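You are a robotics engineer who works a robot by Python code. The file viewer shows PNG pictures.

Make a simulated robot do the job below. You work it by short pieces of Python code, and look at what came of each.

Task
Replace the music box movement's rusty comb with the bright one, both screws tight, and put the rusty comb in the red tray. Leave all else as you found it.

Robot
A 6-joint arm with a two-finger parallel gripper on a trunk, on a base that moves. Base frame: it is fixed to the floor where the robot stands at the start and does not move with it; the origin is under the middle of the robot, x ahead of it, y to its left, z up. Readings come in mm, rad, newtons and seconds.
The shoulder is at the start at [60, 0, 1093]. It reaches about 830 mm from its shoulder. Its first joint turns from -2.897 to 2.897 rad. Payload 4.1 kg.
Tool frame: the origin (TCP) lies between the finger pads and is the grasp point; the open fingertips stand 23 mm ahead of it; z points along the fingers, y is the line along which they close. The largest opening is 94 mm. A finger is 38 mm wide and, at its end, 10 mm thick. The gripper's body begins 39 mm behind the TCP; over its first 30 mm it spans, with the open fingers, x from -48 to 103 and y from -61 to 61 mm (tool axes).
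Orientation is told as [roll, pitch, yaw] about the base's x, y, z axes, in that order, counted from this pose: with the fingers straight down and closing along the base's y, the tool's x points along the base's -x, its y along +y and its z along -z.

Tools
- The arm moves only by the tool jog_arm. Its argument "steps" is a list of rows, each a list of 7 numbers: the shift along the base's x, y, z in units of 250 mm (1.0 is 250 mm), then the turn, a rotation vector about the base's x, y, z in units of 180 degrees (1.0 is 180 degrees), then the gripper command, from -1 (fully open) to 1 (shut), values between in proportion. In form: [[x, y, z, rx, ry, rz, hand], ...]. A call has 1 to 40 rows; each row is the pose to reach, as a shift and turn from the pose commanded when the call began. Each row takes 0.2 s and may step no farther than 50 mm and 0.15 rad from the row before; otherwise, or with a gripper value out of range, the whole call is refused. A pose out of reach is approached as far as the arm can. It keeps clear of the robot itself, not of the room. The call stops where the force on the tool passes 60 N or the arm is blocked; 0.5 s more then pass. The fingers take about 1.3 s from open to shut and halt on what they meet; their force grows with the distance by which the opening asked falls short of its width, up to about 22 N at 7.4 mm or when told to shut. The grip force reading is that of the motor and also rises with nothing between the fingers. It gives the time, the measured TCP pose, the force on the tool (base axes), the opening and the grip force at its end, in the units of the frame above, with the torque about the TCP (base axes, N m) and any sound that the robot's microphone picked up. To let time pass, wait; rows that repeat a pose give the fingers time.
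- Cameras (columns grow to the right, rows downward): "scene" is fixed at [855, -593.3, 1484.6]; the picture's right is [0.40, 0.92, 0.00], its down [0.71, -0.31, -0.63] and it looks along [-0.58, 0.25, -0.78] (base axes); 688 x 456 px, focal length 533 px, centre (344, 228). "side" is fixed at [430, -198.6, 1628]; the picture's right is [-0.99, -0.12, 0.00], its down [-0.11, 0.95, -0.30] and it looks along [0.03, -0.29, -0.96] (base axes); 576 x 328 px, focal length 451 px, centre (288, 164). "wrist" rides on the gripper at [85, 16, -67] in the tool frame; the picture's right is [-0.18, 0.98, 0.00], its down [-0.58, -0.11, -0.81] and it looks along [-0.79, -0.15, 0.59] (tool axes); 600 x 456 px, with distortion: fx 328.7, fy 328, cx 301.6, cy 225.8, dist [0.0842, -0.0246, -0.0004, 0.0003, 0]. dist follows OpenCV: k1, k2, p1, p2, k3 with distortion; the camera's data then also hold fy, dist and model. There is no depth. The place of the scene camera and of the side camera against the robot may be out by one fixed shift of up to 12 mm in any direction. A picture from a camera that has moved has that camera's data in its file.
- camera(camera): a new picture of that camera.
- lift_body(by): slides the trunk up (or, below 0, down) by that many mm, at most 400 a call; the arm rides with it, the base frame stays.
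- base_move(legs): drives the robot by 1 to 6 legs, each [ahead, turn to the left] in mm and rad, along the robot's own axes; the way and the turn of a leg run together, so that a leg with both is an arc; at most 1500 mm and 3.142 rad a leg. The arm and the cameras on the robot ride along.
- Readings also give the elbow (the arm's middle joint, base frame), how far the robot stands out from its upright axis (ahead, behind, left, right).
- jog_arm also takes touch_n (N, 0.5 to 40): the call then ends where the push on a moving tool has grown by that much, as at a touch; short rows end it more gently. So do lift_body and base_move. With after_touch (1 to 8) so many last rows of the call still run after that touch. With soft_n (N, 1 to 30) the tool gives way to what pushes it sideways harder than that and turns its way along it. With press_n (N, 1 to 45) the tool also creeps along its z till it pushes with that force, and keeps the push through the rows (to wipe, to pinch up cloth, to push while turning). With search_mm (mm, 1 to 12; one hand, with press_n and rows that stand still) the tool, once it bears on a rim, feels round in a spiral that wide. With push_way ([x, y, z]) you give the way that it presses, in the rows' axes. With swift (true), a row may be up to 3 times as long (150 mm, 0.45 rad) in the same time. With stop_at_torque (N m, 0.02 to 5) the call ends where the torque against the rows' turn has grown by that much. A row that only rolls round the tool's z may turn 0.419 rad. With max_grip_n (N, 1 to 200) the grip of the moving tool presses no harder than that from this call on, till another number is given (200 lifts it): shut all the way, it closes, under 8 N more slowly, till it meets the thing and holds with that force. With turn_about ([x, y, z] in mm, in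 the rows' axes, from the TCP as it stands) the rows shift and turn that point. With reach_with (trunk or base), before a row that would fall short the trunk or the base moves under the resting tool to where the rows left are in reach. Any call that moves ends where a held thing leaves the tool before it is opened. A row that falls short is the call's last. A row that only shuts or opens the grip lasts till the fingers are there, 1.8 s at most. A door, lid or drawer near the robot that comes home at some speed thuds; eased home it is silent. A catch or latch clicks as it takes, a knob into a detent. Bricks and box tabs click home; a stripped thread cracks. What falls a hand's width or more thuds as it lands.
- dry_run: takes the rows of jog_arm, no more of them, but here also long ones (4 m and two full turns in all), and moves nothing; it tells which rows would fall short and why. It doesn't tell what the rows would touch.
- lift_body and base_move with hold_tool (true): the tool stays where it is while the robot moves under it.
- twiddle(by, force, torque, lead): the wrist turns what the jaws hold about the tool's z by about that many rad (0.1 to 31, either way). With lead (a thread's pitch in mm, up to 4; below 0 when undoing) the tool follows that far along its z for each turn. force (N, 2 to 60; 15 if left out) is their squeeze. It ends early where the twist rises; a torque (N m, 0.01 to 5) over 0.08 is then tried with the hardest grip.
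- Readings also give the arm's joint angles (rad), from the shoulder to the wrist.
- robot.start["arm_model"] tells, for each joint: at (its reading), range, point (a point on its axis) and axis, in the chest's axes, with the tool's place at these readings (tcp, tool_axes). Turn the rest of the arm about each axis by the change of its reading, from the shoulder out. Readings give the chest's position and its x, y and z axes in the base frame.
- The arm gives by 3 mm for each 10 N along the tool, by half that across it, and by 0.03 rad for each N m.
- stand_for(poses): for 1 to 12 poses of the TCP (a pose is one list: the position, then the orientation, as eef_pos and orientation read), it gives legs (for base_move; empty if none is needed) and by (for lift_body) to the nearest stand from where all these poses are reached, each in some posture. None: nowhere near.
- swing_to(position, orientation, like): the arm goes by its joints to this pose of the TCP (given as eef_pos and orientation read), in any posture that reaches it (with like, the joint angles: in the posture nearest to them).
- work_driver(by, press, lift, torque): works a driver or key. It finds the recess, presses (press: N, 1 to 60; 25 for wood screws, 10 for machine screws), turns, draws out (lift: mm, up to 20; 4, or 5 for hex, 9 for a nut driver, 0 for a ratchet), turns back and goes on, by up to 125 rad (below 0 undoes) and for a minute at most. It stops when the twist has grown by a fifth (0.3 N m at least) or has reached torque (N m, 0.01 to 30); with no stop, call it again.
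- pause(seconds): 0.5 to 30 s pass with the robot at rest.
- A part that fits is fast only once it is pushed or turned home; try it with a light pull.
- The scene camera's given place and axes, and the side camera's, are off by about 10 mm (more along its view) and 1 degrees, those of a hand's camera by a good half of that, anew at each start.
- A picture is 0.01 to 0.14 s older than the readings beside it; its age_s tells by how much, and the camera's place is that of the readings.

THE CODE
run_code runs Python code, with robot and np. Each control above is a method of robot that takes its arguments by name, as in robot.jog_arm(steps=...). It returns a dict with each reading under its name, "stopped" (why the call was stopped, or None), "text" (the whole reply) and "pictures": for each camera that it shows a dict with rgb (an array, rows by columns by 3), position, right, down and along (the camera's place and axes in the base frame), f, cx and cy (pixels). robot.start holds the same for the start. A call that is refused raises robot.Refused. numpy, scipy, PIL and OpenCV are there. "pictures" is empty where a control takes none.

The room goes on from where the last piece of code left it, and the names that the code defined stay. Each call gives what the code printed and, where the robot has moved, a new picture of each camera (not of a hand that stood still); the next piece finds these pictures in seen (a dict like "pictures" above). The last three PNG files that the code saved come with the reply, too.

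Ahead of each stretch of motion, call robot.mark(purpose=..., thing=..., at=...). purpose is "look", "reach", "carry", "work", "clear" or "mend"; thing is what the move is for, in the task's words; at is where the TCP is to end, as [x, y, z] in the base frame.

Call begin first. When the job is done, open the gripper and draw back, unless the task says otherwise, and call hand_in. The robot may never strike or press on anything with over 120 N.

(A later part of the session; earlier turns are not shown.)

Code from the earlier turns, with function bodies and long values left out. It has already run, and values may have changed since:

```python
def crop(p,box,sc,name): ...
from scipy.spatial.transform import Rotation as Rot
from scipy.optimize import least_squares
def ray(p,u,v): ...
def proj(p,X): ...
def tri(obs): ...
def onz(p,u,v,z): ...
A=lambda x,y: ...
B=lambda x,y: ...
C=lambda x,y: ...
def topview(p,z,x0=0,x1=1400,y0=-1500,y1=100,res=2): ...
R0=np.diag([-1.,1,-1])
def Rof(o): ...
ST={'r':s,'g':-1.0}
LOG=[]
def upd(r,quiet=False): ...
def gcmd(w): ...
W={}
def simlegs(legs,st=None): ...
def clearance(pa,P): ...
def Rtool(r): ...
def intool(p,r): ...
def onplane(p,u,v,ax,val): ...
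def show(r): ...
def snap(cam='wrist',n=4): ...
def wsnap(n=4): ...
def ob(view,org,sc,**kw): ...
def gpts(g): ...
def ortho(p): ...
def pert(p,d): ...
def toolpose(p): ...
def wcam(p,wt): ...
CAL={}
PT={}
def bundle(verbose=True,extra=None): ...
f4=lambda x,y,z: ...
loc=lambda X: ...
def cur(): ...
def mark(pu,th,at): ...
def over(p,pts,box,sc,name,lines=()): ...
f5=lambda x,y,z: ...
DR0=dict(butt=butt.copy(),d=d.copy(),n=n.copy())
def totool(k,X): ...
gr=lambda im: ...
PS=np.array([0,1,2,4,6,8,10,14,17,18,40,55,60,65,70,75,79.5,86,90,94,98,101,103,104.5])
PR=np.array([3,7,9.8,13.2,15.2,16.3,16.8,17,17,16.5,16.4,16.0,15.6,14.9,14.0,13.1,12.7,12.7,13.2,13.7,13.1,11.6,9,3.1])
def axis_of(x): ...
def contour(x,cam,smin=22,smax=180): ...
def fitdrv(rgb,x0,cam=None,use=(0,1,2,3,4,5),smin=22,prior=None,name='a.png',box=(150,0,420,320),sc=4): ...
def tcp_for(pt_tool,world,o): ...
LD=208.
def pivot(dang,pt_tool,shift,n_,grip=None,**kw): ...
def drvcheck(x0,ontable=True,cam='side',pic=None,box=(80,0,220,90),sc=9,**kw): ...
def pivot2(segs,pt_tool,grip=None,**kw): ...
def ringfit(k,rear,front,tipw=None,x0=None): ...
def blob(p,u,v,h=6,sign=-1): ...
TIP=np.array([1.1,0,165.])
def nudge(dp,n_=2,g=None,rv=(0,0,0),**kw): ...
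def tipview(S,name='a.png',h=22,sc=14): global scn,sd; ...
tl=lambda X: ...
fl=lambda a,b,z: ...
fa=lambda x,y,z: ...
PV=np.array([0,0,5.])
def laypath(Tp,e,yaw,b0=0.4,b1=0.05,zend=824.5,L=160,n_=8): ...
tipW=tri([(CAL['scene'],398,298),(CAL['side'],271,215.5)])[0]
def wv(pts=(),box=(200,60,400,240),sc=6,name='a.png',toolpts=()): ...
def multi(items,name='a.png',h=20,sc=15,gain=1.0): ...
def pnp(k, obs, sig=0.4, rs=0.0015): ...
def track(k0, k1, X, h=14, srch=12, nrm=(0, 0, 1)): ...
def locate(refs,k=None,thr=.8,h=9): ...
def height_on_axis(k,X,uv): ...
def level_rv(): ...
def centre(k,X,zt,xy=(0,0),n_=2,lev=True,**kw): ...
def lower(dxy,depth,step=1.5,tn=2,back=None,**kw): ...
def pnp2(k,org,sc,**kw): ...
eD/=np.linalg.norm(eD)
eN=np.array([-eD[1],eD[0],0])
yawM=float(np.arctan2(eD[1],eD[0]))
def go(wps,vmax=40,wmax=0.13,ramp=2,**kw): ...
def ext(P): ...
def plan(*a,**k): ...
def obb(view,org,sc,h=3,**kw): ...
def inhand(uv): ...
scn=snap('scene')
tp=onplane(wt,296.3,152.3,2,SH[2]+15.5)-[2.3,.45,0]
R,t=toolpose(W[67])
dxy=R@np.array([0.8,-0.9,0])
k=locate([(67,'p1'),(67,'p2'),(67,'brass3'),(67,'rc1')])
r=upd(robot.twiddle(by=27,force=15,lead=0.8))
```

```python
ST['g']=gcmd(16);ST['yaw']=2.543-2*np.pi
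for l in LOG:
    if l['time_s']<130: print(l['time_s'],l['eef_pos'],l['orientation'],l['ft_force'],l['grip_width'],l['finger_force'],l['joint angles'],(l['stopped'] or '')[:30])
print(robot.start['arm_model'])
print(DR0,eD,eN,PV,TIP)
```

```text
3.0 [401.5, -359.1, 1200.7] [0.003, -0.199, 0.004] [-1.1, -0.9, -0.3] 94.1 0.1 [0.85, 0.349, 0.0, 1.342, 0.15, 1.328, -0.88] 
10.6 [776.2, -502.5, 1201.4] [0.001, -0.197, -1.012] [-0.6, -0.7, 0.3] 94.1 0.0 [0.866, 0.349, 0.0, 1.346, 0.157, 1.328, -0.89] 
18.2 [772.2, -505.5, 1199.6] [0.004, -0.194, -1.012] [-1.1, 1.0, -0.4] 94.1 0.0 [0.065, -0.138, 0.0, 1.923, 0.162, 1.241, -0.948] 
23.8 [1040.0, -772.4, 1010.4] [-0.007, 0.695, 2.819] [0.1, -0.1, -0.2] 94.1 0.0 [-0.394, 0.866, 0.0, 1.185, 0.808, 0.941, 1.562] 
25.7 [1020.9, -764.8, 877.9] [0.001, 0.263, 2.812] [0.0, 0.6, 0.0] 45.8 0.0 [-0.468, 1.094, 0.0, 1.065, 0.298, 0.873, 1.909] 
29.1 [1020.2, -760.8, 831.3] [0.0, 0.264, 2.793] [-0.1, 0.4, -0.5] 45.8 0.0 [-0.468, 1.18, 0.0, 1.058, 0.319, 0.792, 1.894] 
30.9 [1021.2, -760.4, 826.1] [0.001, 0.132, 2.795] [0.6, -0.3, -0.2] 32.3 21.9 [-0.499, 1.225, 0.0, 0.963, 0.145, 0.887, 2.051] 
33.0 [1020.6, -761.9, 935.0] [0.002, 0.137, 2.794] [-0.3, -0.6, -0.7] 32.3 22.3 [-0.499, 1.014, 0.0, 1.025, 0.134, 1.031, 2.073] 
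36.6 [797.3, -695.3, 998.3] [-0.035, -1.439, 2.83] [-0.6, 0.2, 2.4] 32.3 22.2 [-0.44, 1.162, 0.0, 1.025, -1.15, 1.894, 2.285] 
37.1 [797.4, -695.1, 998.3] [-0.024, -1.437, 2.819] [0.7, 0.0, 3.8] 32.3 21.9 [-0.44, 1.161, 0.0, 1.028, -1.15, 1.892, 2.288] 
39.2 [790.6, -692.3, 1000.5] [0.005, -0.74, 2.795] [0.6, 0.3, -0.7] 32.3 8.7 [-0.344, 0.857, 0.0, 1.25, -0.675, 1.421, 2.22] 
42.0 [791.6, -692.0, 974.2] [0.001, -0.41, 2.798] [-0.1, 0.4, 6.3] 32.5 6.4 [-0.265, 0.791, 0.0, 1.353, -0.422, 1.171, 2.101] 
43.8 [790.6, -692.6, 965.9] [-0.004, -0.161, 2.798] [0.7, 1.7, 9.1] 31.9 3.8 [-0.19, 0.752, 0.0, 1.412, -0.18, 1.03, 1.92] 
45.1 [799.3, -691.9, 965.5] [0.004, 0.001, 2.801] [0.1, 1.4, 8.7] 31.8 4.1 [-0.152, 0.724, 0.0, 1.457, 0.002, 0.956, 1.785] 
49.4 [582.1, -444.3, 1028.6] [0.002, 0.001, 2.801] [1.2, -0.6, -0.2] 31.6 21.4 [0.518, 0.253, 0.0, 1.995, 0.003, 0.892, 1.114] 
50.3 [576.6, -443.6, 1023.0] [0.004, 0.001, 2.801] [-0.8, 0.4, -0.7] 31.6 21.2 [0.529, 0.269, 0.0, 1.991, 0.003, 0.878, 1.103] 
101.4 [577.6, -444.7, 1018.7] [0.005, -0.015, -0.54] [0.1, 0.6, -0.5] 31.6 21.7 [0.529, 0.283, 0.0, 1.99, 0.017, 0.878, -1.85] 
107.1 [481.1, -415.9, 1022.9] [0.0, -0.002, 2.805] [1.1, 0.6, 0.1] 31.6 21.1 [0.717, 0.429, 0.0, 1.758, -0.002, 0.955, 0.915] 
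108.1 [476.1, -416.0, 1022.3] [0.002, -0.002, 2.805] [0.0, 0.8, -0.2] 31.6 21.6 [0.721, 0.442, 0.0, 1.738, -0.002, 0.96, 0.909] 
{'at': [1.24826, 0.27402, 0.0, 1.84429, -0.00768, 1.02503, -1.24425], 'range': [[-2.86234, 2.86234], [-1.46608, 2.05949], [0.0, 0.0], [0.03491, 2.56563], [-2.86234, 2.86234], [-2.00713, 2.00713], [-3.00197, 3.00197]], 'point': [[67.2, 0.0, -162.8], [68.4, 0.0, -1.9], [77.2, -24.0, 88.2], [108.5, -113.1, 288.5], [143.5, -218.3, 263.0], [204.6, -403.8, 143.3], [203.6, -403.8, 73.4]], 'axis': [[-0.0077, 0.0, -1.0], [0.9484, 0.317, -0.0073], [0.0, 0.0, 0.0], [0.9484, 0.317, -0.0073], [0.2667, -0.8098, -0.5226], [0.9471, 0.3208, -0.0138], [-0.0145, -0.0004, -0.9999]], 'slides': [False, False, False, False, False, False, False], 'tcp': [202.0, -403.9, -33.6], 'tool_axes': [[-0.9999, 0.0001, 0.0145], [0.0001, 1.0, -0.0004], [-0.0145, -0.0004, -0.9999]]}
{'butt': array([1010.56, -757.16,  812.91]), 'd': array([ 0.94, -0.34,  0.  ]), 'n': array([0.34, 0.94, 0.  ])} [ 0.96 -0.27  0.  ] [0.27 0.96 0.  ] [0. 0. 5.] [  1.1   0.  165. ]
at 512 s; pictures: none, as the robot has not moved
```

```python
AM=robot.start['arm_model']
def fk(q,allp=False):
    M=np.eye(3);tt=np.zeros(3);pts=[]
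    for i in range(7):
        a=np.array(AM['axis'][i]);p=np.array(AM['point'][i]);pts.append(M@p+tt)
        if np.linalg.norm(a)<.5: continue
        Ri=Rot.from_rotvec(a/np.linalg.norm(a)*(q[i]-AM['at'][i])).as_matrix()
        tt=tt+M@(p-Ri@p);M=M@Ri
    C=np.array(ST['r']['chest axes']).T;c=np.array(ST['r']['chest position'])
    P=c+C@(M@np.array(AM['tcp'])+tt);Rr=C@M@np.array(AM['tool_axes']).T
    return (P,Rr,[c+C@x for x in pts]) if allp else (P,Rr)
def ik(P,o,q0):
    Rt=Rof(o).as_matrix()@R0
    def res(q):
        p,Rr=fk(q);return np.r_[(p-P)/200,Rot.from_matrix(Rr@Rt.T).as_rotvec(),(q-q0)*1e-3]
    so=least_squares(res,q0);return so.x,np.linalg.norm(so.fun[:6])
def ikpath(wps,n_=8):
    p,o=cur();q=np.array(ST['r']['joint angles'])
    for P,O in wps:
        mx=0
        for f in np.arange(1,n_+1)/n_:
            q2,e=ik(p+(np.array(P)-p)*f,o+(np.array(O)-o)*f,q);mx=max(mx,abs(q2-q).max());q=q2
        p,o=np.array(P,float),np.array(O,float);print(np.round(P),np.round(O,2),'q',q.round(2),round(e,3),round(mx,2),'wrist',fk(q,True)[2][5].round())
print(fk(np.array(ST['r']['joint angles']))[0],cur())
G=fl(760,-203,826)
print('camera on butt side')
yB=yawM-np.pi
ikpath([(G+[0,0,80],[0,-.14,yB]),(G,[0,-.14,yB]),(G+[0,0,90],[0,-.14,yB]),(fl(740,-203,1005),[0,1.436,yB]),(fl(740,-203,1000),[0,.74,yB]),(fl(740,-203,966),[0,0,yB])])
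print('camera on tip side')
ikpath([(G+[0,0,80],[0,.14,yawM]),(G,[0,.14,yawM]),(G+[0,0,90],[0,.14,yawM]),(fl(740,-203,1005),[0,-1.436,yawM]),(fl(740,-203,1000),[0,-.74,yawM]),(fl(740,-203,966),[0,0,yawM])])
print(PS,PR)
```

```text
[ 578.28 -451.76  868.32] (array([ 577.6, -444.5,  874.7]), array([-0.01, -0.  , -3.74]))
camera on butt side
[ 677. -401.  906.] [ 0.   -0.14 -3.42] q [ 0.33  0.29  0.    2.46 -0.38  0.36  1.58] 0.0 0.08 wrist [ 700. -408. 1081.]
[ 677. -401.  826.] [ 0.   -0.14 -3.42] q [ 0.33  0.59  0.    2.41 -0.99  0.16  2.21] 0.0 0.14 wrist [ 700. -408. 1001.]
[ 677. -401.  916.] [ 0.   -0.14 -3.42] q [ 0.33  0.26 -0.    2.46 -0.35  0.39  1.55] 0.0 0.15 wrist [ 700. -408. 1091.]
[ 657. -396. 1005.] [ 0.    1.44 -3.42] q [ 0.86  0.68 -0.    1.97  0.73  1.81  0.31] 0.0 0.53 wrist [ 489. -348. 1029.]
[ 657. -396. 1000.] [ 0.    0.74 -3.42] q [ 0.76  0.34 -0.    2.14  0.54  1.27  0.48] 0.0 0.07 wrist [ 542. -364. 1131.]
[ 657. -396.  966.] [ 0.    0.   -3.42] q [ 0.47  0.13 -0.    2.38  0.01  0.62  1.09] 0.0 0.15 wrist [ 657. -396. 1143.]
camera on tip side
[ 677. -401.  906.] [ 0.    0.14 -0.27] q [ 0.33  0.29 -0.    2.46 -0.38  0.36 -1.56] 0.0 0.47 wrist [ 700. -408. 1081.]
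[ 677. -401.  826.] [ 0.    0.14 -0.27] q [ 0.33  0.59 -0.    2.41 -0.99  0.16 -0.93] 0.0 0.14 wrist [ 700. -408. 1001.]
[ 677. -401.  916.] [ 0.    0.14 -0.27] q [ 0.33  0.26 -0.    2.46 -0.35  0.39 -1.59] 0.0 0.15 wrist [ 700. -408. 1091.]
[ 657. -396. 1005.] [ 0.   -1.44 -0.27] q [ 0.86  0.68 -0.    1.97  0.73  1.81 -2.83] 0.0 0.53 wrist [ 489. -348. 1029.]
[ 657. -396. 1000.] [ 0.   -0.74 -0.27] q [ 0.76  0.34 -0.    2.14  0.54  1.27 -2.66] 0.0 0.07 wrist [ 542. -364. 1131.]
[ 657. -396.  966.] [ 0.    0.   -0.27] q [ 0.47  0.13 -0.    2.38  0.01  0.62 -2.05] 0.0 0.15 wrist [ 657. -396. 1143.]
[  0.    1.    2.    4.    6.    8.   10.   14.   17.   18.   40.   55.   60.   65.   70.   75.   79.5  86.   90.   94.   98.  101.  103.  104.5] [ 3.   7.   9.8 13.2 15.2 16.3 16.8 17.  17.  16.5 16.4 16.  15.6 14.9 14.  13.1 12.7 12.7 13.2 13.7 13.1 11.6  9.   3.1]
at 512 s; pictures: none, as the robot has not moved
```

```python
p,o=cur();oG=[0,-0.08,yB]
G=fl(760,-203.5,825.5)
mark('reach','screwdriver',G)
r=go([(p+[0,0,32],o,gcmd(16)),(G+[-8,0,80],oG,gcmd(44)),(G+[0,0,42],oG,gcmd(44))],vmax=25,wmax=0.1,ramp=2)
wsnap()
k=max(W);R,t=toolpose(W[k])
b=R.T@(fl(770,-204,815.5)-t);a=R.T@(-eD+[0,0,-.03]);print(b,a)
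x0=[*b,np.arctan2(a[0],a[2]),np.arcsin(a[1])]
over({**CAL['wt'],'rgb':W[k]['rgb']},[R.T@(PT['dk']-t)],(150,40,450,320),4,'a.png',[l for l in contour(x0,CAL['wt'],8)])
```

```text
t 514.2 pos [677.8, -401.3, 866.4] ori [-0.001, -0.081, 2.87] F [0.8, 0.1, -0.2] M [-0.01, -0.01, -0.01] w 43.7 gf 0.0 stop None
   q [0.351, 0.464, 0.0, 2.409, -0.311, 0.251, 1.513] base [883.8, -110.6, -1.85] trunk [-523.0, 67.0]
   >> joints allow a turn about the tool's z of: [1.396, -4.538]
W 70
[13.28  1.68 50.68] [-0.99 -0.    0.11]
at 514 s; pictures: scene, wrist, side, a.png
```

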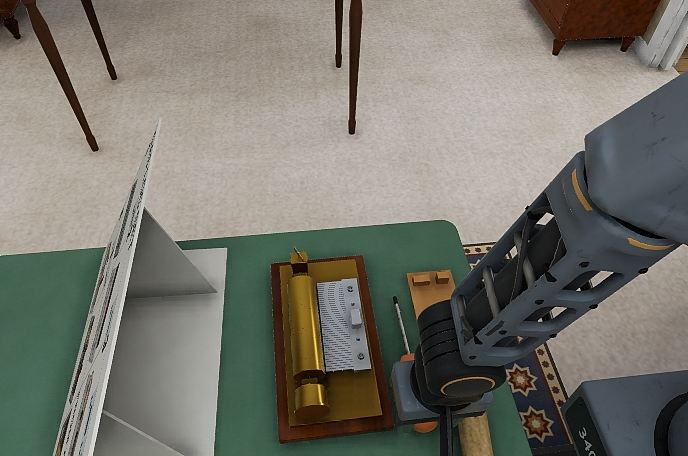

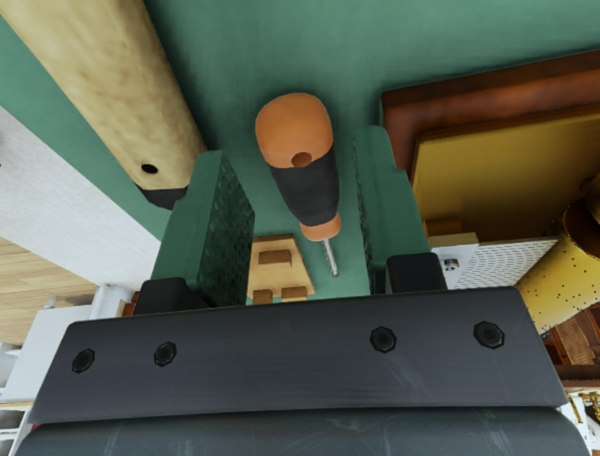

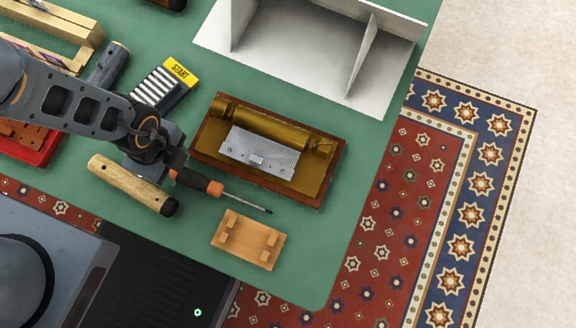

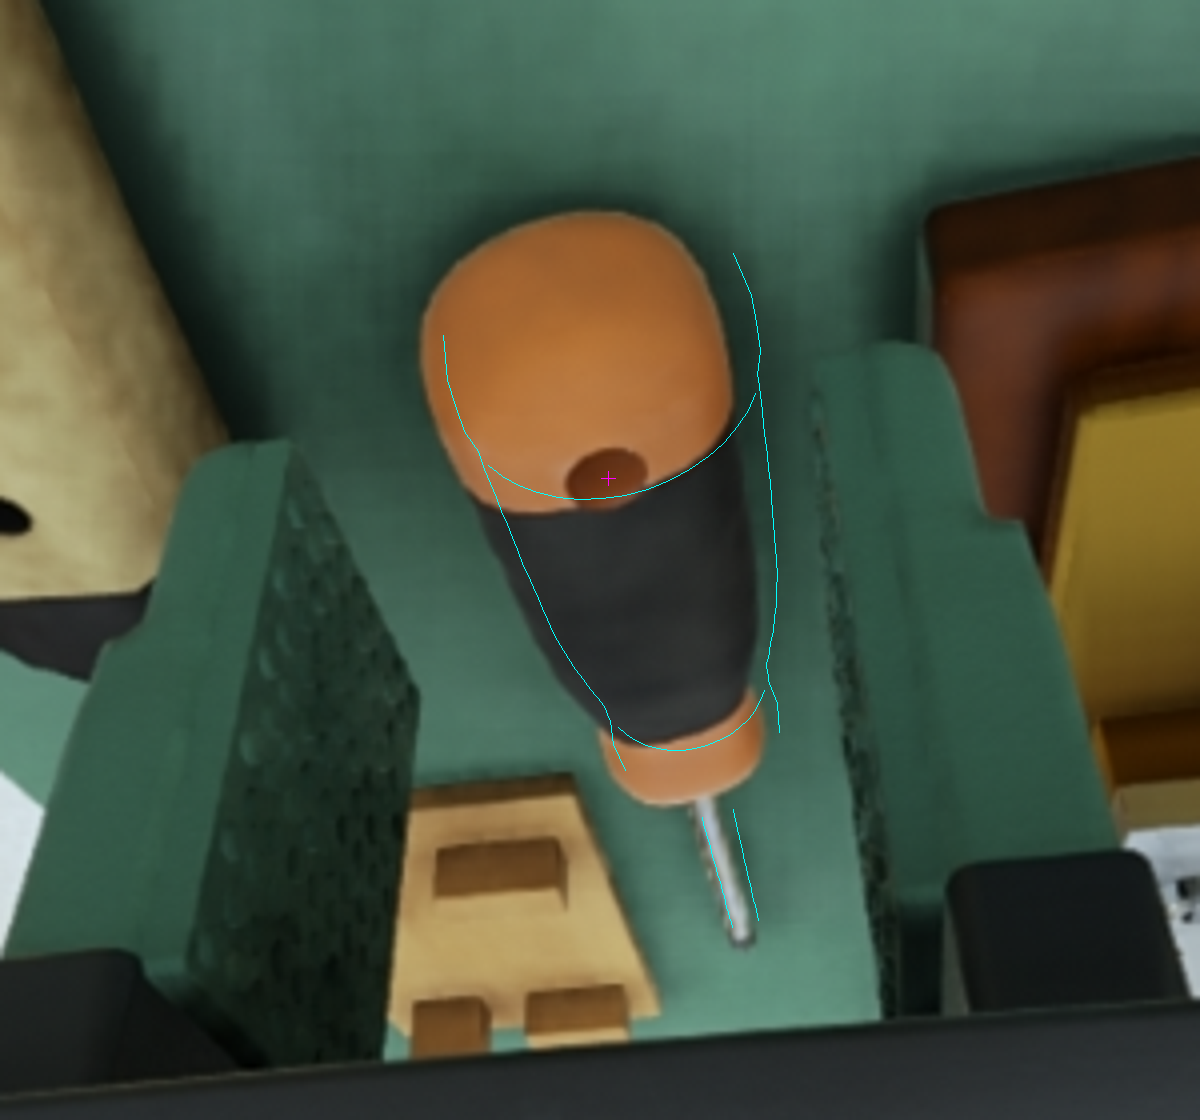

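```python
x=fitdrv(W[70]['rgb'],x0,smin=8,box=(150,40,450,320),sc=3)
B=t+R@x[:3];Tt=t+R@(x[:3]+LD*axis_of(x));print(tl(B),tl(Tt),tl(t),tl(cur()[0]))
```

```text
butt [11.01 -1.5  51.13] deg [-82.92   0.11] s15 [-3.88 -1.47 52.98] tip [-195.4    -1.08   76.77] n 122 med 0.57
[ 767.7  -200.82  815.23] [ 559.89 -201.36  806.42] [ 760.88 -202.19  867.09] [ 761.19 -202.61  866.4 ]
at 514 s; pictures: a.png
```

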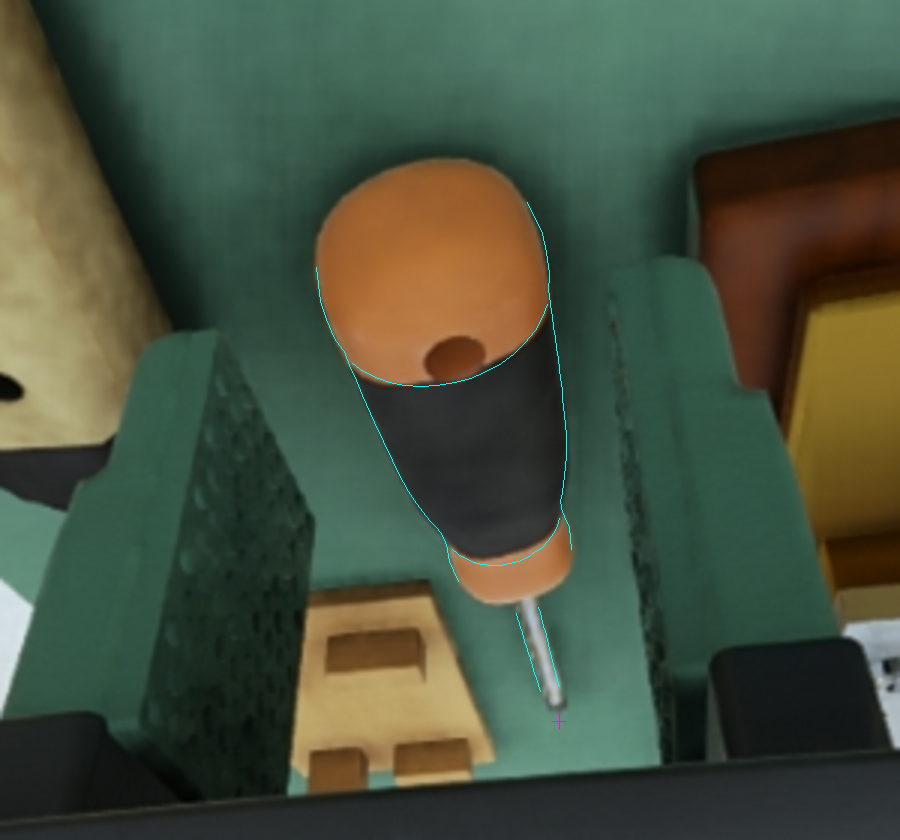

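```python
r=lower(fl(-2.2,1.1,0),40.5,step=5,tn=6)
assert r['stopped'] is None
r=nudge([0,0,0],1,g=1.0)
wsnap();k=max(W);R,t=toolpose(W[k])
b=R.T@(B-t);a=R.T@(Tt-B)/LD
x=fitdrv(W[k]['rgb'],[*b,np.arctan2(a[0],a[2]),np.arcsin(a[1])],smin=8,box=(150,40,450,320),sc=3,use=(0,4,5),prior=lambda x:list((x[:3]-b)/1.)+list((axis_of(x)-a)*100))
```

```text
t 516.4 pos [676.2, -401.3, 825.4] ori [-0.001, -0.081, 2.87] F [0.7, -1.2, -0.2] M [-0.01, 0.01, -0.03] w 43.7 gf 0.1 stop None
   q [0.356, 0.613, 0.0, 2.374, -0.536, 0.147, 1.738] base [883.8, -110.6, -1.85] trunk [-523.0, 67.0]
   >> joints allow a turn about the tool's z of: [1.222, -4.712]
t 517.3 pos [676.3, -400.9, 825.2] ori [-0.001, -0.081, 2.87] F [0.6, 0.3, 1.1] M [-0.01, 0.01, -0.01] w 32.7 gf 21.7 stop None
   q [0.358, 0.613, 0.0, 2.374, -0.541, 0.145, 1.74] base [883.8, -110.6, -1.85] trunk [-523.0, 67.0]
   >> mean force: [0.3, 0.15, 0.27] | joints allow a turn about the tool's z of: [1.222, -4.712]
W 71
butt [ 8.95 -0.4  10.38] deg [-82.39  -1.1 ] s15 [-5.92 -0.68 12.37] tip [-197.18   -4.38   37.91] n 52 med 0.49
at 517 s; pictures: scene, wrist, side, a.png
```

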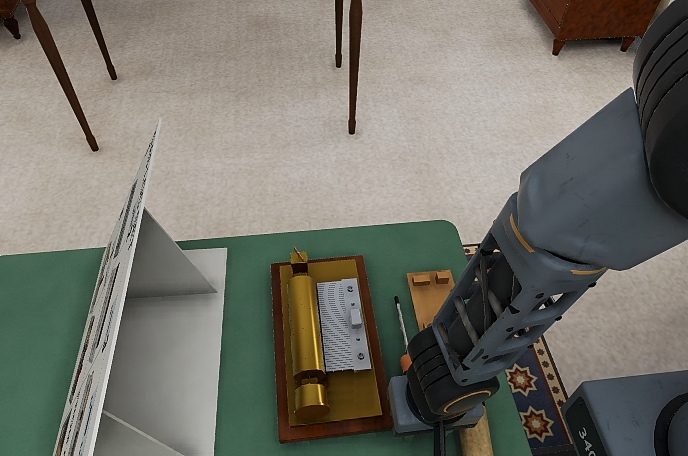

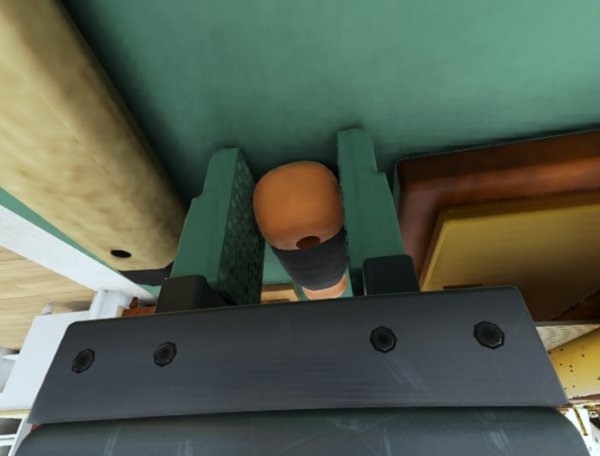

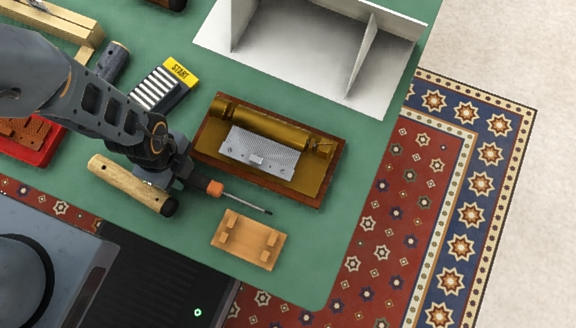

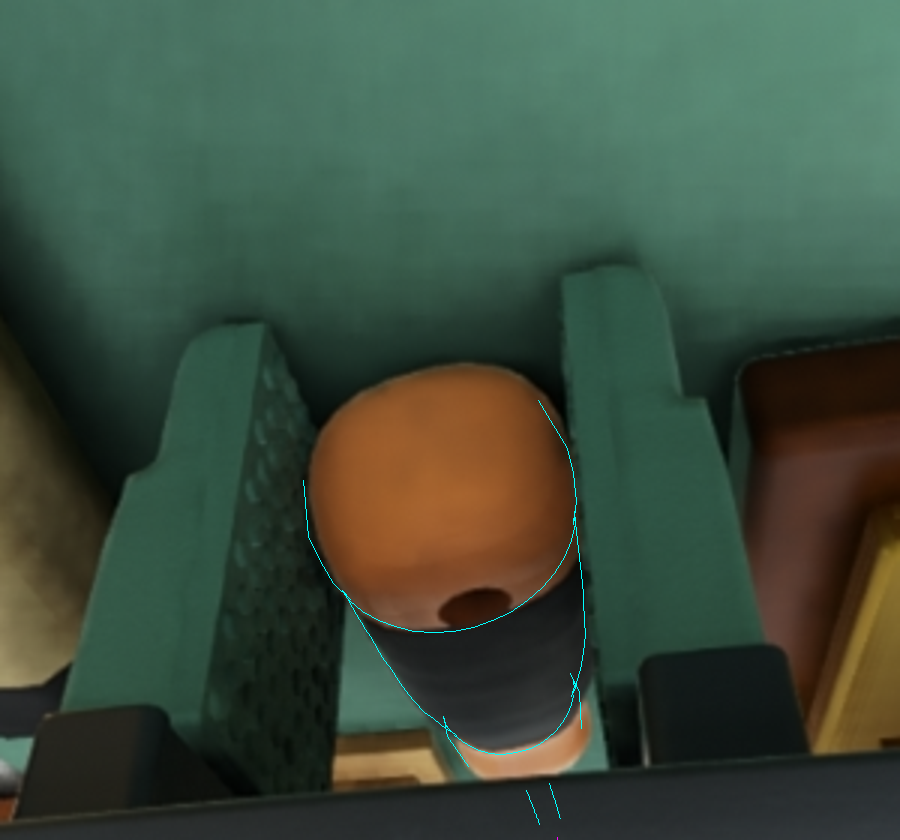

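```python
p,o=cur();wps=[(p+[0,0,22],oG,None)]
for pt,cl,tt in ((0.3,28,750),(0.68,24,740),(1.06,18,730),(1.44,9,722)):
    wps.append((fl(tt,-201,799+cl+200.4*np.sin(pt+.186)),[0,pt,yB],None))
ikpath(wps,4)
mark('carry','screwdriver',wps[-1][0])
r=go(wps,vmax=22,wmax=0.085,ramp=2.5)
wsnap();k=max(W);R,t=toolpose(W[k])
x1=x.copy()
x=fitdrv(W[k]['rgb'],x1,smin=8,box=(150,40,450,320),sc=3,use=(0,4,5),prior=lambda x:list((x[:3]-x1[:3])/1.)+list((x[3:]-x1[3:])*50))
scn=snap('scene');tp=t+R@(x[:3]+LD*axis_of(x));print(tl(tp))
over({**CAL['scene'],'rgb':scn['rgb']},[tp],(340,280,520,456),5,'b.png',[[tp,t+R@x[:3]]])
```

```text
Traceback (most recent call last):
  File "code103", line 4, in <module>
    ikpath(wps,4)
    ~~~~~~^^^^^^^
  File "code99", line 19, in ikpath
    for P,O in wps:
        ^^^
ValueError: too many values to unpack (expected 2)
at 517 s; pictures: none, as the robot has not moved
```

```python
ikpath([w[:2] for w in wps],4)
mark('carry','screwdriver',wps[-1][0])
r=go(wps,vmax=22,wmax=0.085,ramp=2.5)
wsnap();k=max(W);R,t=toolpose(W[k])
x1=x.copy()
x=fitdrv(W[k]['rgb'],x1,smin=8,box=(150,40,450,320),sc=3,use=(0,4,5),prior=lambda x:list((x[:3]-x1[:3])/1.)+list((x[3:]-x1[3:])*50))
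scn=snap('scene');tp=t+R@(x[:3]+LD*axis_of(x));print(tl(tp))
over({**CAL['scene'],'rgb':scn['rgb']},[tp],(340,280,520,456),5,'b.png',[[tp,t+R@x[:3]]])
```

```text
[ 676. -401.  847.] [ 0.   -0.08 -3.42] q [ 0.37  0.51 -0.    2.42 -0.39  0.19  1.58] 0.0 0.05 wrist [ 690. -405. 1024.]
[ 667. -397.  921.] [ 0.    0.3  -3.42] q [0.59 0.34 0.   2.33 0.41 0.68 0.63] 0.0 0.5 wrist [ 617. -383. 1090.]
[ 658. -394.  976.] [ 0.    0.68 -3.42] q [0.75 0.37 0.   2.17 0.53 1.16 0.46] 0.0 0.12 wrist [ 551. -364. 1113.]
[ 648. -391. 1007.] [ 0.    1.06 -3.42] q [0.84 0.5  0.   2.03 0.62 1.55 0.39] 0.0 0.1 wrist [ 500. -350. 1093.]
[ 641. -389. 1008.] [ 0.    1.44 -3.42] q [0.89 0.7  0.   1.92 0.7  1.84 0.32] 0.0 0.08 wrist [ 472. -342. 1031.]
t 522.0 pos [639.4, -388.7, 1008.6] ori [0.0, 1.436, 2.865] F [-0.6, 0.2, -0.5] M [-0.01, 0.0, -0.01] w 32.7 gf 22.0 stop None
   q [0.873, 0.719, 0.0, 1.901, 0.716, 1.836, 0.335] base [883.8, -110.6, -1.85] trunk [-523.0, 67.0]
   >> joints allow a turn about the tool's z of: [2.618, -3.316]
W 72
butt [ 8.75  0.25 10.49] deg [-82.12  -2.02] s15 [-6.1  -0.28 12.55] tip [-197.16   -7.07   39.  ] n 52 med 0.59
[ 733.86 -193.41  808.69]
at 522 s; pictures: scene, wrist, side, a.png, b.png
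```

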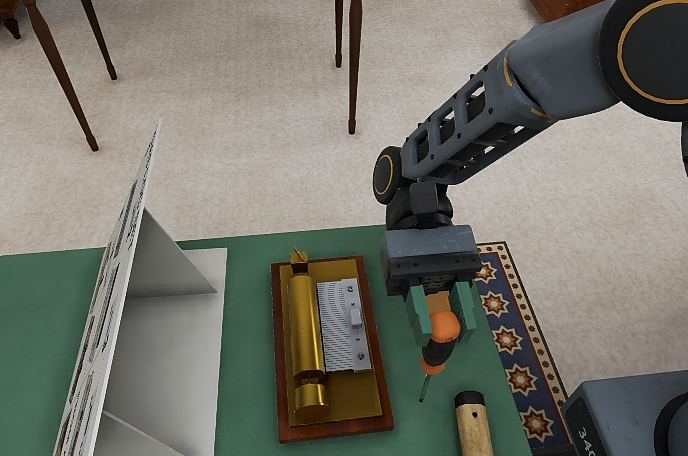

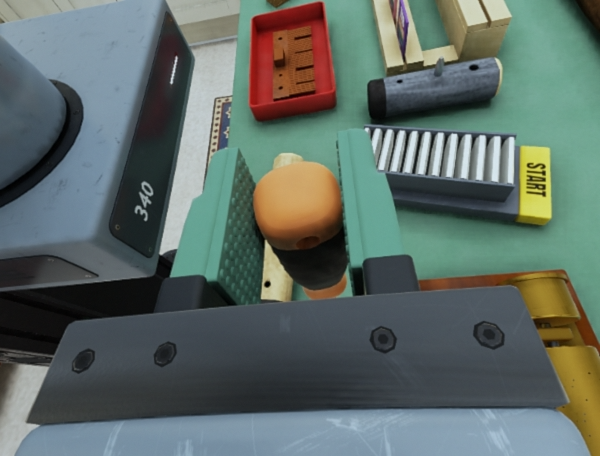

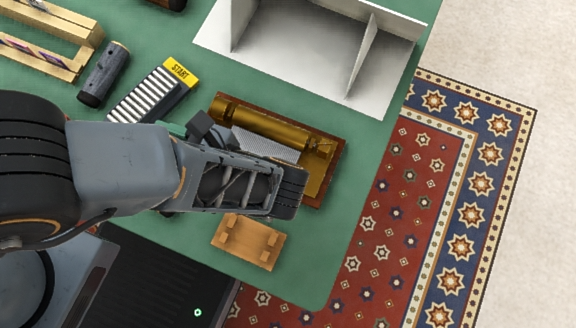

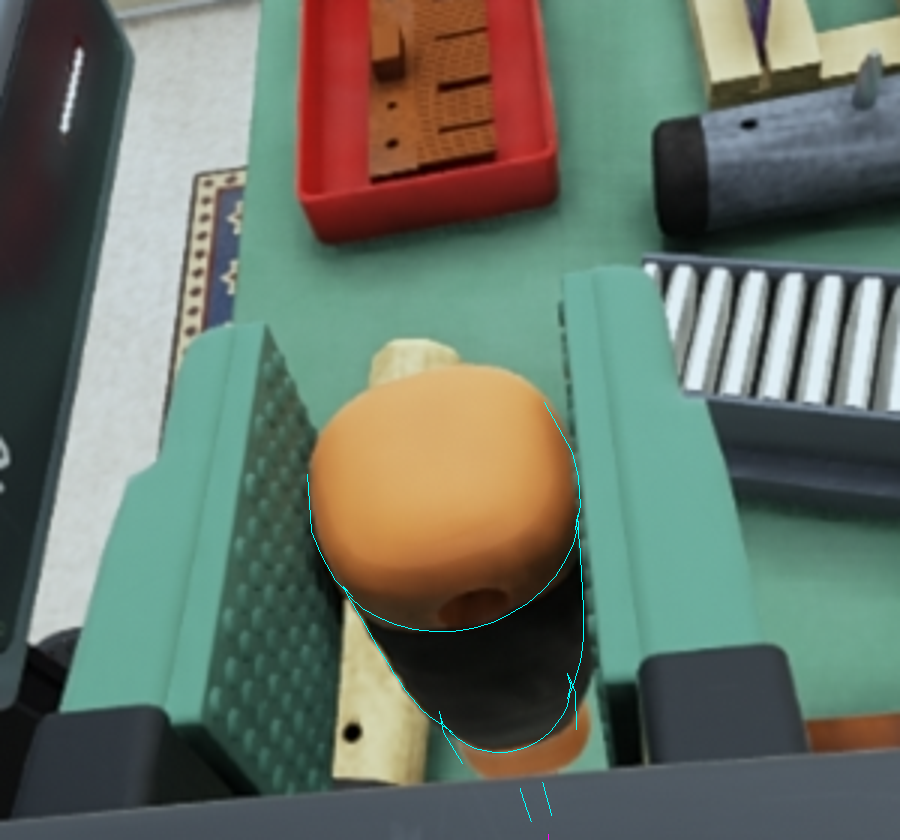

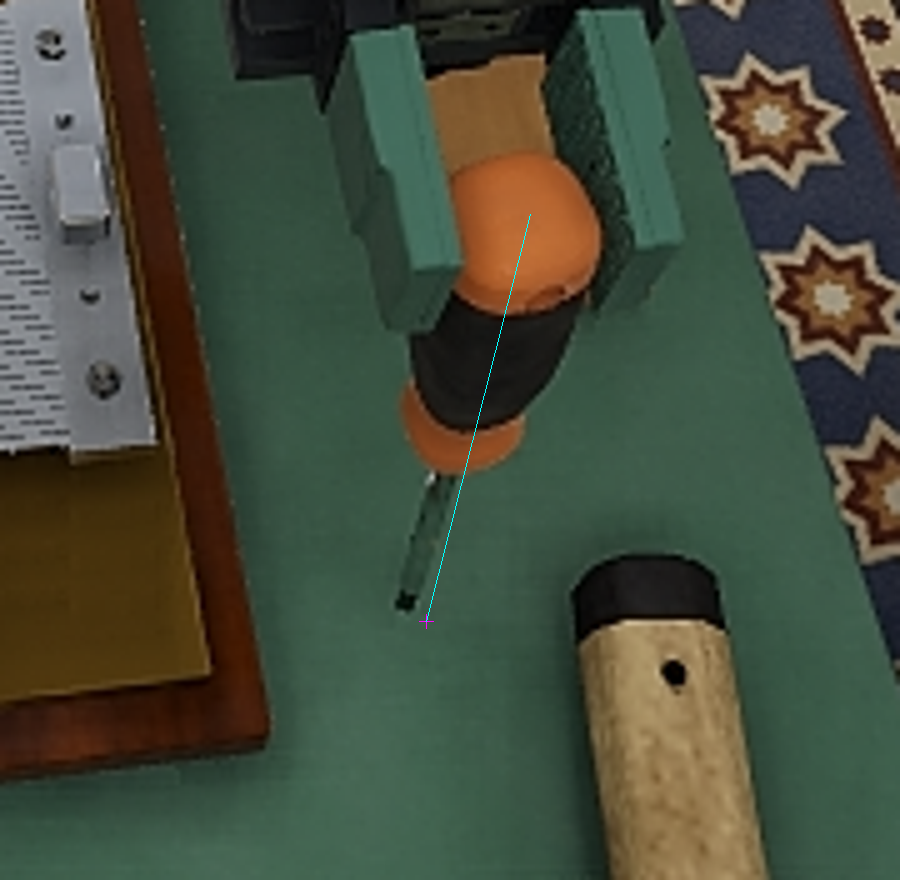

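```python
mark('work','screwdriver',fl(732,-201,965))
r=lower(np.zeros(3),13,step=2.2,tn=2)
assert r['stopped']
scn=snap('scene');scA=scn
r=pivot2([(0,np.array([0,0,-2.]),1),(-0.9,np.array([0,0,-9.]),12)],(-6,0,12),grip=6)
wsnap();k=max(W);R,t=toolpose(W[k]);scn=snap('scene')
multi([(scA,421,400),(scn,421,400)],'b.png',h=25,sc=10)
tipW=fl(731,-200,799.5)
a=R.T@np.array([0,0,-1.]);b=R.T@(tipW-t)-LD*a;print(b,a)
x=fitdrv(W[k]['rgb'],[*b,np.arctan2(a[0],a[2]),np.arcsin(a[1])],smin=8,use=(0,1,4,5),box=(150,0,450,320),sc=3,prior=lambda x:list((t+R@(x[:3]+LD*axis_of(x))-tipW)/[6,6,.5])+[x[1]/.3])
```

```text
t 523.6 pos [640.1, -389.6, 995.9] ori [-0.004, 1.436, 2.863] F [0.0, -0.8, 0.5] M [0.05, 0.03, -0.03] w 32.7 gf 22.1 stop None
   q [0.873, 0.754, 0.0, 1.89, 0.712, 1.817, 0.319] base [883.7, -110.6, -1.85] trunk [-523.0, 67.0]
   >> joints allow a turn about the tool's z of: [2.618, -3.316]
Traceback (most recent call last):
  File "code105", line 3, in <module>
    assert r['stopped']
           ~^^^^^^^^^^^
AssertionError
at 524 s; pictures: scene, wrist, side
```

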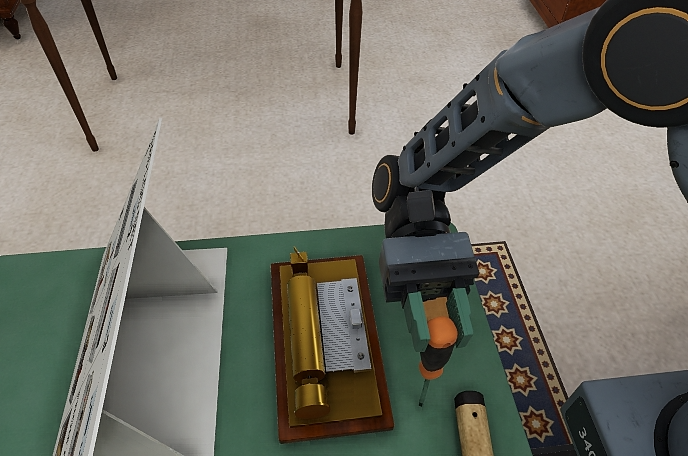

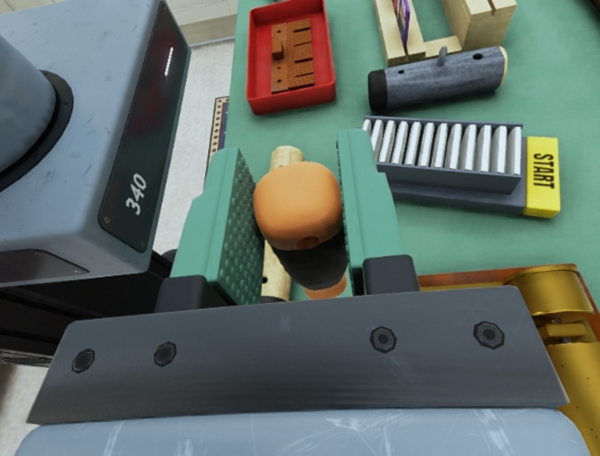

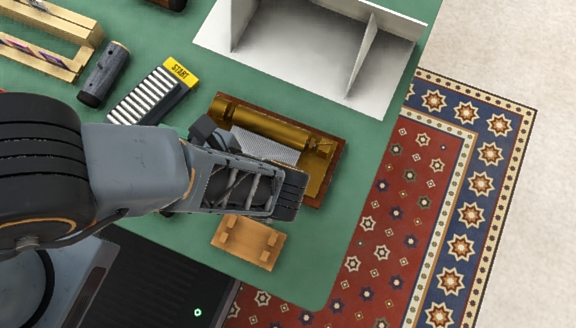

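```python
r=lower(np.zeros(3),7,step=1.4,tn=2)
assert r['stopped'] or r['ft_force'][2]>2
scn=snap('scene');scA=scn
r=pivot2([(0,np.array([0,0,-2.]),1),(-0.9,np.array([0,0,-9.]),12)],(-6,0,12),grip=6)
wsnap();k=max(W);R,t=toolpose(W[k]);scn=snap('scene')
multi([(scA,421,400),(scn,421,400)],'b.png',h=25,sc=10)
tipW=fl(731,-200,799.5)
a=R.T@np.array([0,0,-1.]);b=R.T@(tipW-t)-LD*a;print(b,a)
x=fitdrv(W[k]['rgb'],[*b,np.arctan2(a[0],a[2]),np.arcsin(a[1])],smin=8,use=(0,1,4,5),box=(150,0,450,320),sc=3,prior=lambda x:list((t+R@(x[:3]+LD*axis_of(x))-tipW)/[6,6,2])+[x[1]/.3])
```

```text
t 524.7 pos [640.1, -389.6, 995.9] ori [0.003, 1.435, 2.866] F [0.5, 0.2, 0.1] M [-0.04, -0.01, 0.01] w 32.7 gf 22.6 stop stopped in row 3: the force on the tool changed by as much as was asked; the commanded pose now lies on the row's line, as far along as the tool got
   q [0.874, 0.754, 0.0, 1.892, 0.712, 1.817, 0.319] base [883.8, -110.6, -1.85] trunk [-523.0, 67.0]
   >> joints allow a turn about the tool's z of: [2.618, -3.316] | stopped in row 3: the force on the tool changed by as much as was asked; the commanded pose now lies on the row's line, as far along as the tool got
t 527.7 pos [649.7, -391.6, 991.7] ori [-0.008, 0.54, 2.859] F [0.1, 0.7, 5.0] M [0.14, -0.05, -0.02] w 33.8 gf 7.1 stop None
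   q [0.705, 0.298, 0.0, 2.166, 0.45, 1.096, 0.572] base [883.8, -110.6, -1.85] trunk [-523.0, 67.0]
   >> joints allow a turn about the tool's z of: [2.443, -3.491]
W 73
[(396, 375), (396, 375)]
[  8.07   0.1  -13.93] [-0.51  0.    0.86]
butt [  8.33   1.55 -12.24] deg [-34.41  -2.48] s15 [-0.14  0.9   0.12] tip [-109.1    -7.46  159.2 ] n 36 med 0.56
at 528 s; pictures: scene, wrist, side, b.png, a.png
```

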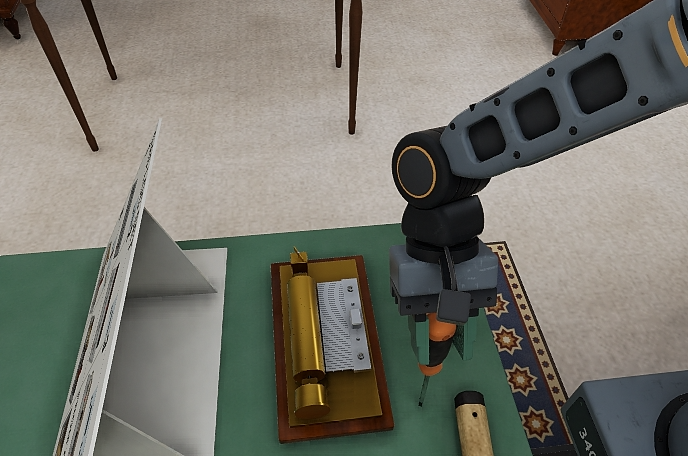

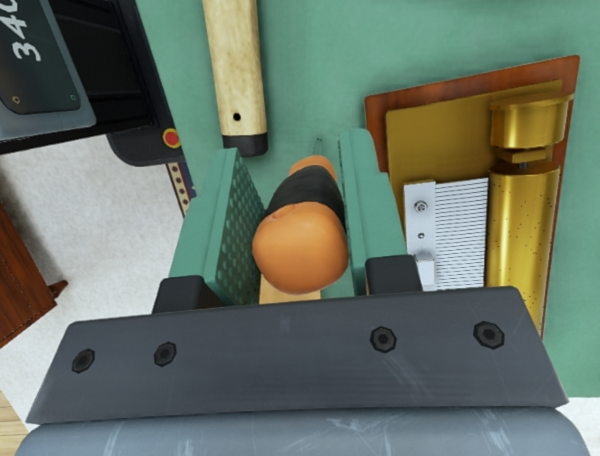

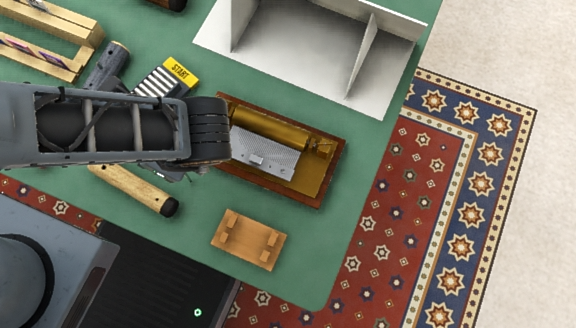

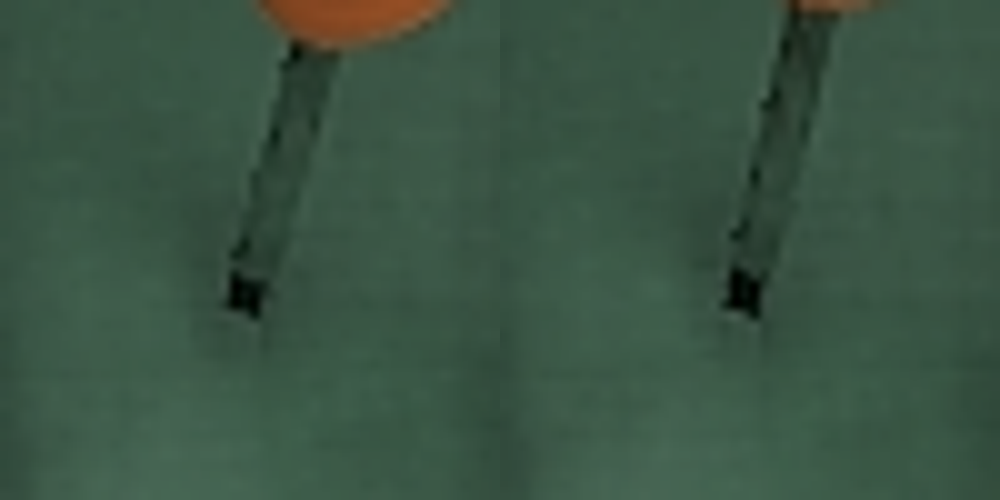

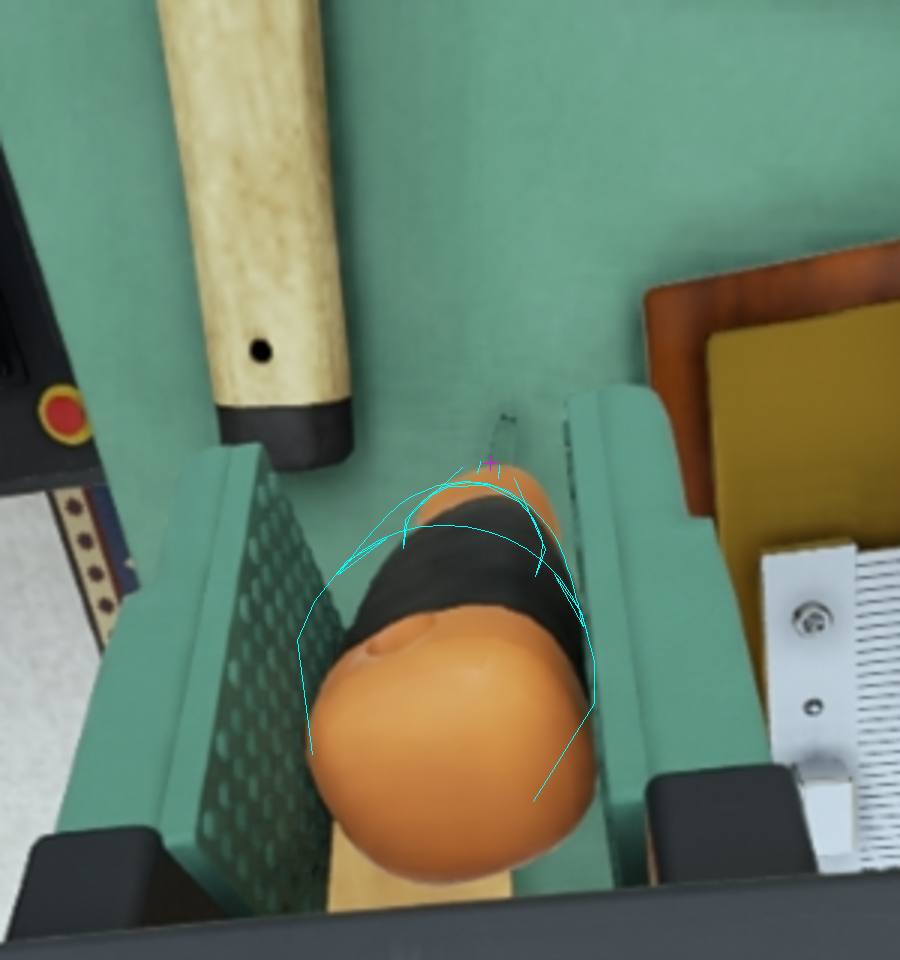

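```python
wc=wcam(W[73],CAL['wt']);tipW=onz(wc,319.3,138.7,799);print('tip',tl(tipW),R.T@(tipW-t),tl(t))
o_,d_=ray(CAL['wt'],300.7,247.7);c=o_+d_/np.linalg.norm(d_)*118.4;print(c)
tt=R.T@(tipW-t);a=(tt-c);print(np.linalg.norm(a));a/=np.linalg.norm(a);b=c-14*a
def ring(x,s_,r_):
    a=axis_of(x);e1=np.cross(a,[0,1,0]);e1/=np.linalg.norm(e1);e2=np.cross(a,e1);ph=np.linspace(0,2*np.pi,60)
    return np.array(x[:3])+s_*a+r_*(np.cos(ph)[:,None]*e1+np.sin(ph)[:,None]*e2)
x0=np.array([*b,np.arctan2(a[0],a[2]),np.arcsin(a[1])]);print(x0)
over({**CAL['wt'],'rgb':W[73]['rgb']},[x0[:3]+LD*a],(220,110,380,310),5,'a.png',[ring(x0,s_,r_) for s_,r_ in((8,16.3),(17.3,16.8),(55,16),(79.5,12.7),(94,13.7))])
```

```text
tip [ 732.32 -198.72  799.  ] [-98.01  -0.23 165.58] [ 731.24 -199.83  991.4 ]
[-8.69  0.08 -3.97]
191.63211624466226
[ -2.16   0.11 -16.36  -0.48  -0.  ]
at 528 s; pictures: a.png
```

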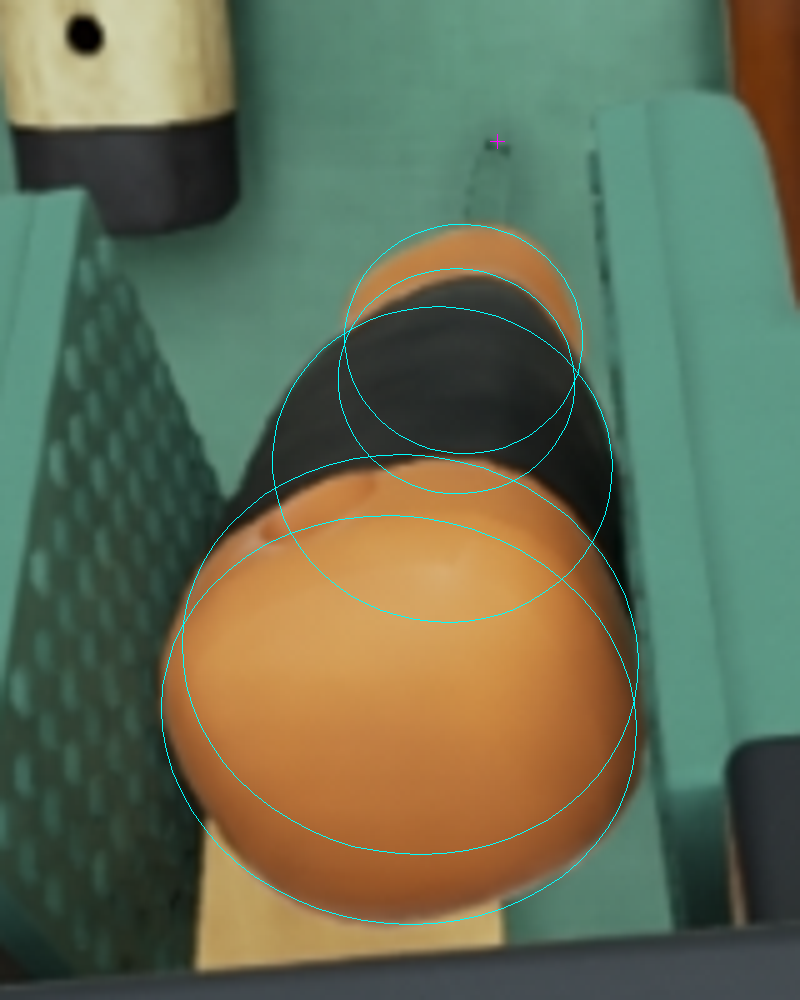

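```python
r=pivot2([(0,fl(0,2.5,-2),2),(-0.15,fl(0,0,-4),3),(0,fl(1,0,-16),5)],(-14,0,8),grip=6)
wsnap();k=max(W);R,t=toolpose(W[k])
tt=R.T@(tipW-t);a=tt-np.array([-13,0,8]);a/=np.linalg.norm(a);b=tt-206*a;print(tt,b,a)
x0=np.array([*b,np.arctan2(a[0],a[2]),np.arcsin(a[1])])
over({**CAL['wt'],'rgb':W[k]['rgb']},[tt],(220,70,380,320),4,'a.png',[ring(x0,s_,r_) for s_,r_ in((8,16.3),(17.3,16.8),(55,16),(79.5,12.7),(94,13.7))])
```

```text
t 530.2 pos [651.8, -389.9, 971.0] ori [-0.002, 0.382, 2.869] F [-0.5, 0.1, 10.4] M [-0.06, 0.1, 0.01] w 33.8 gf 6.6 stop None
   q [0.653, 0.274, 0.0, 2.238, 0.382, 0.911, 0.632] base [883.8, -110.6, -1.85] trunk [-523.0, 67.0]
   >> joints allow a turn about the tool's z of: [2.269, -3.491]
W 74
[-64.95   1.07 159.47] [  1.88  -0.31 -35.38] [-0.32  0.01  0.95]
at 530 s; pictures: scene, wrist, side, a.png
```

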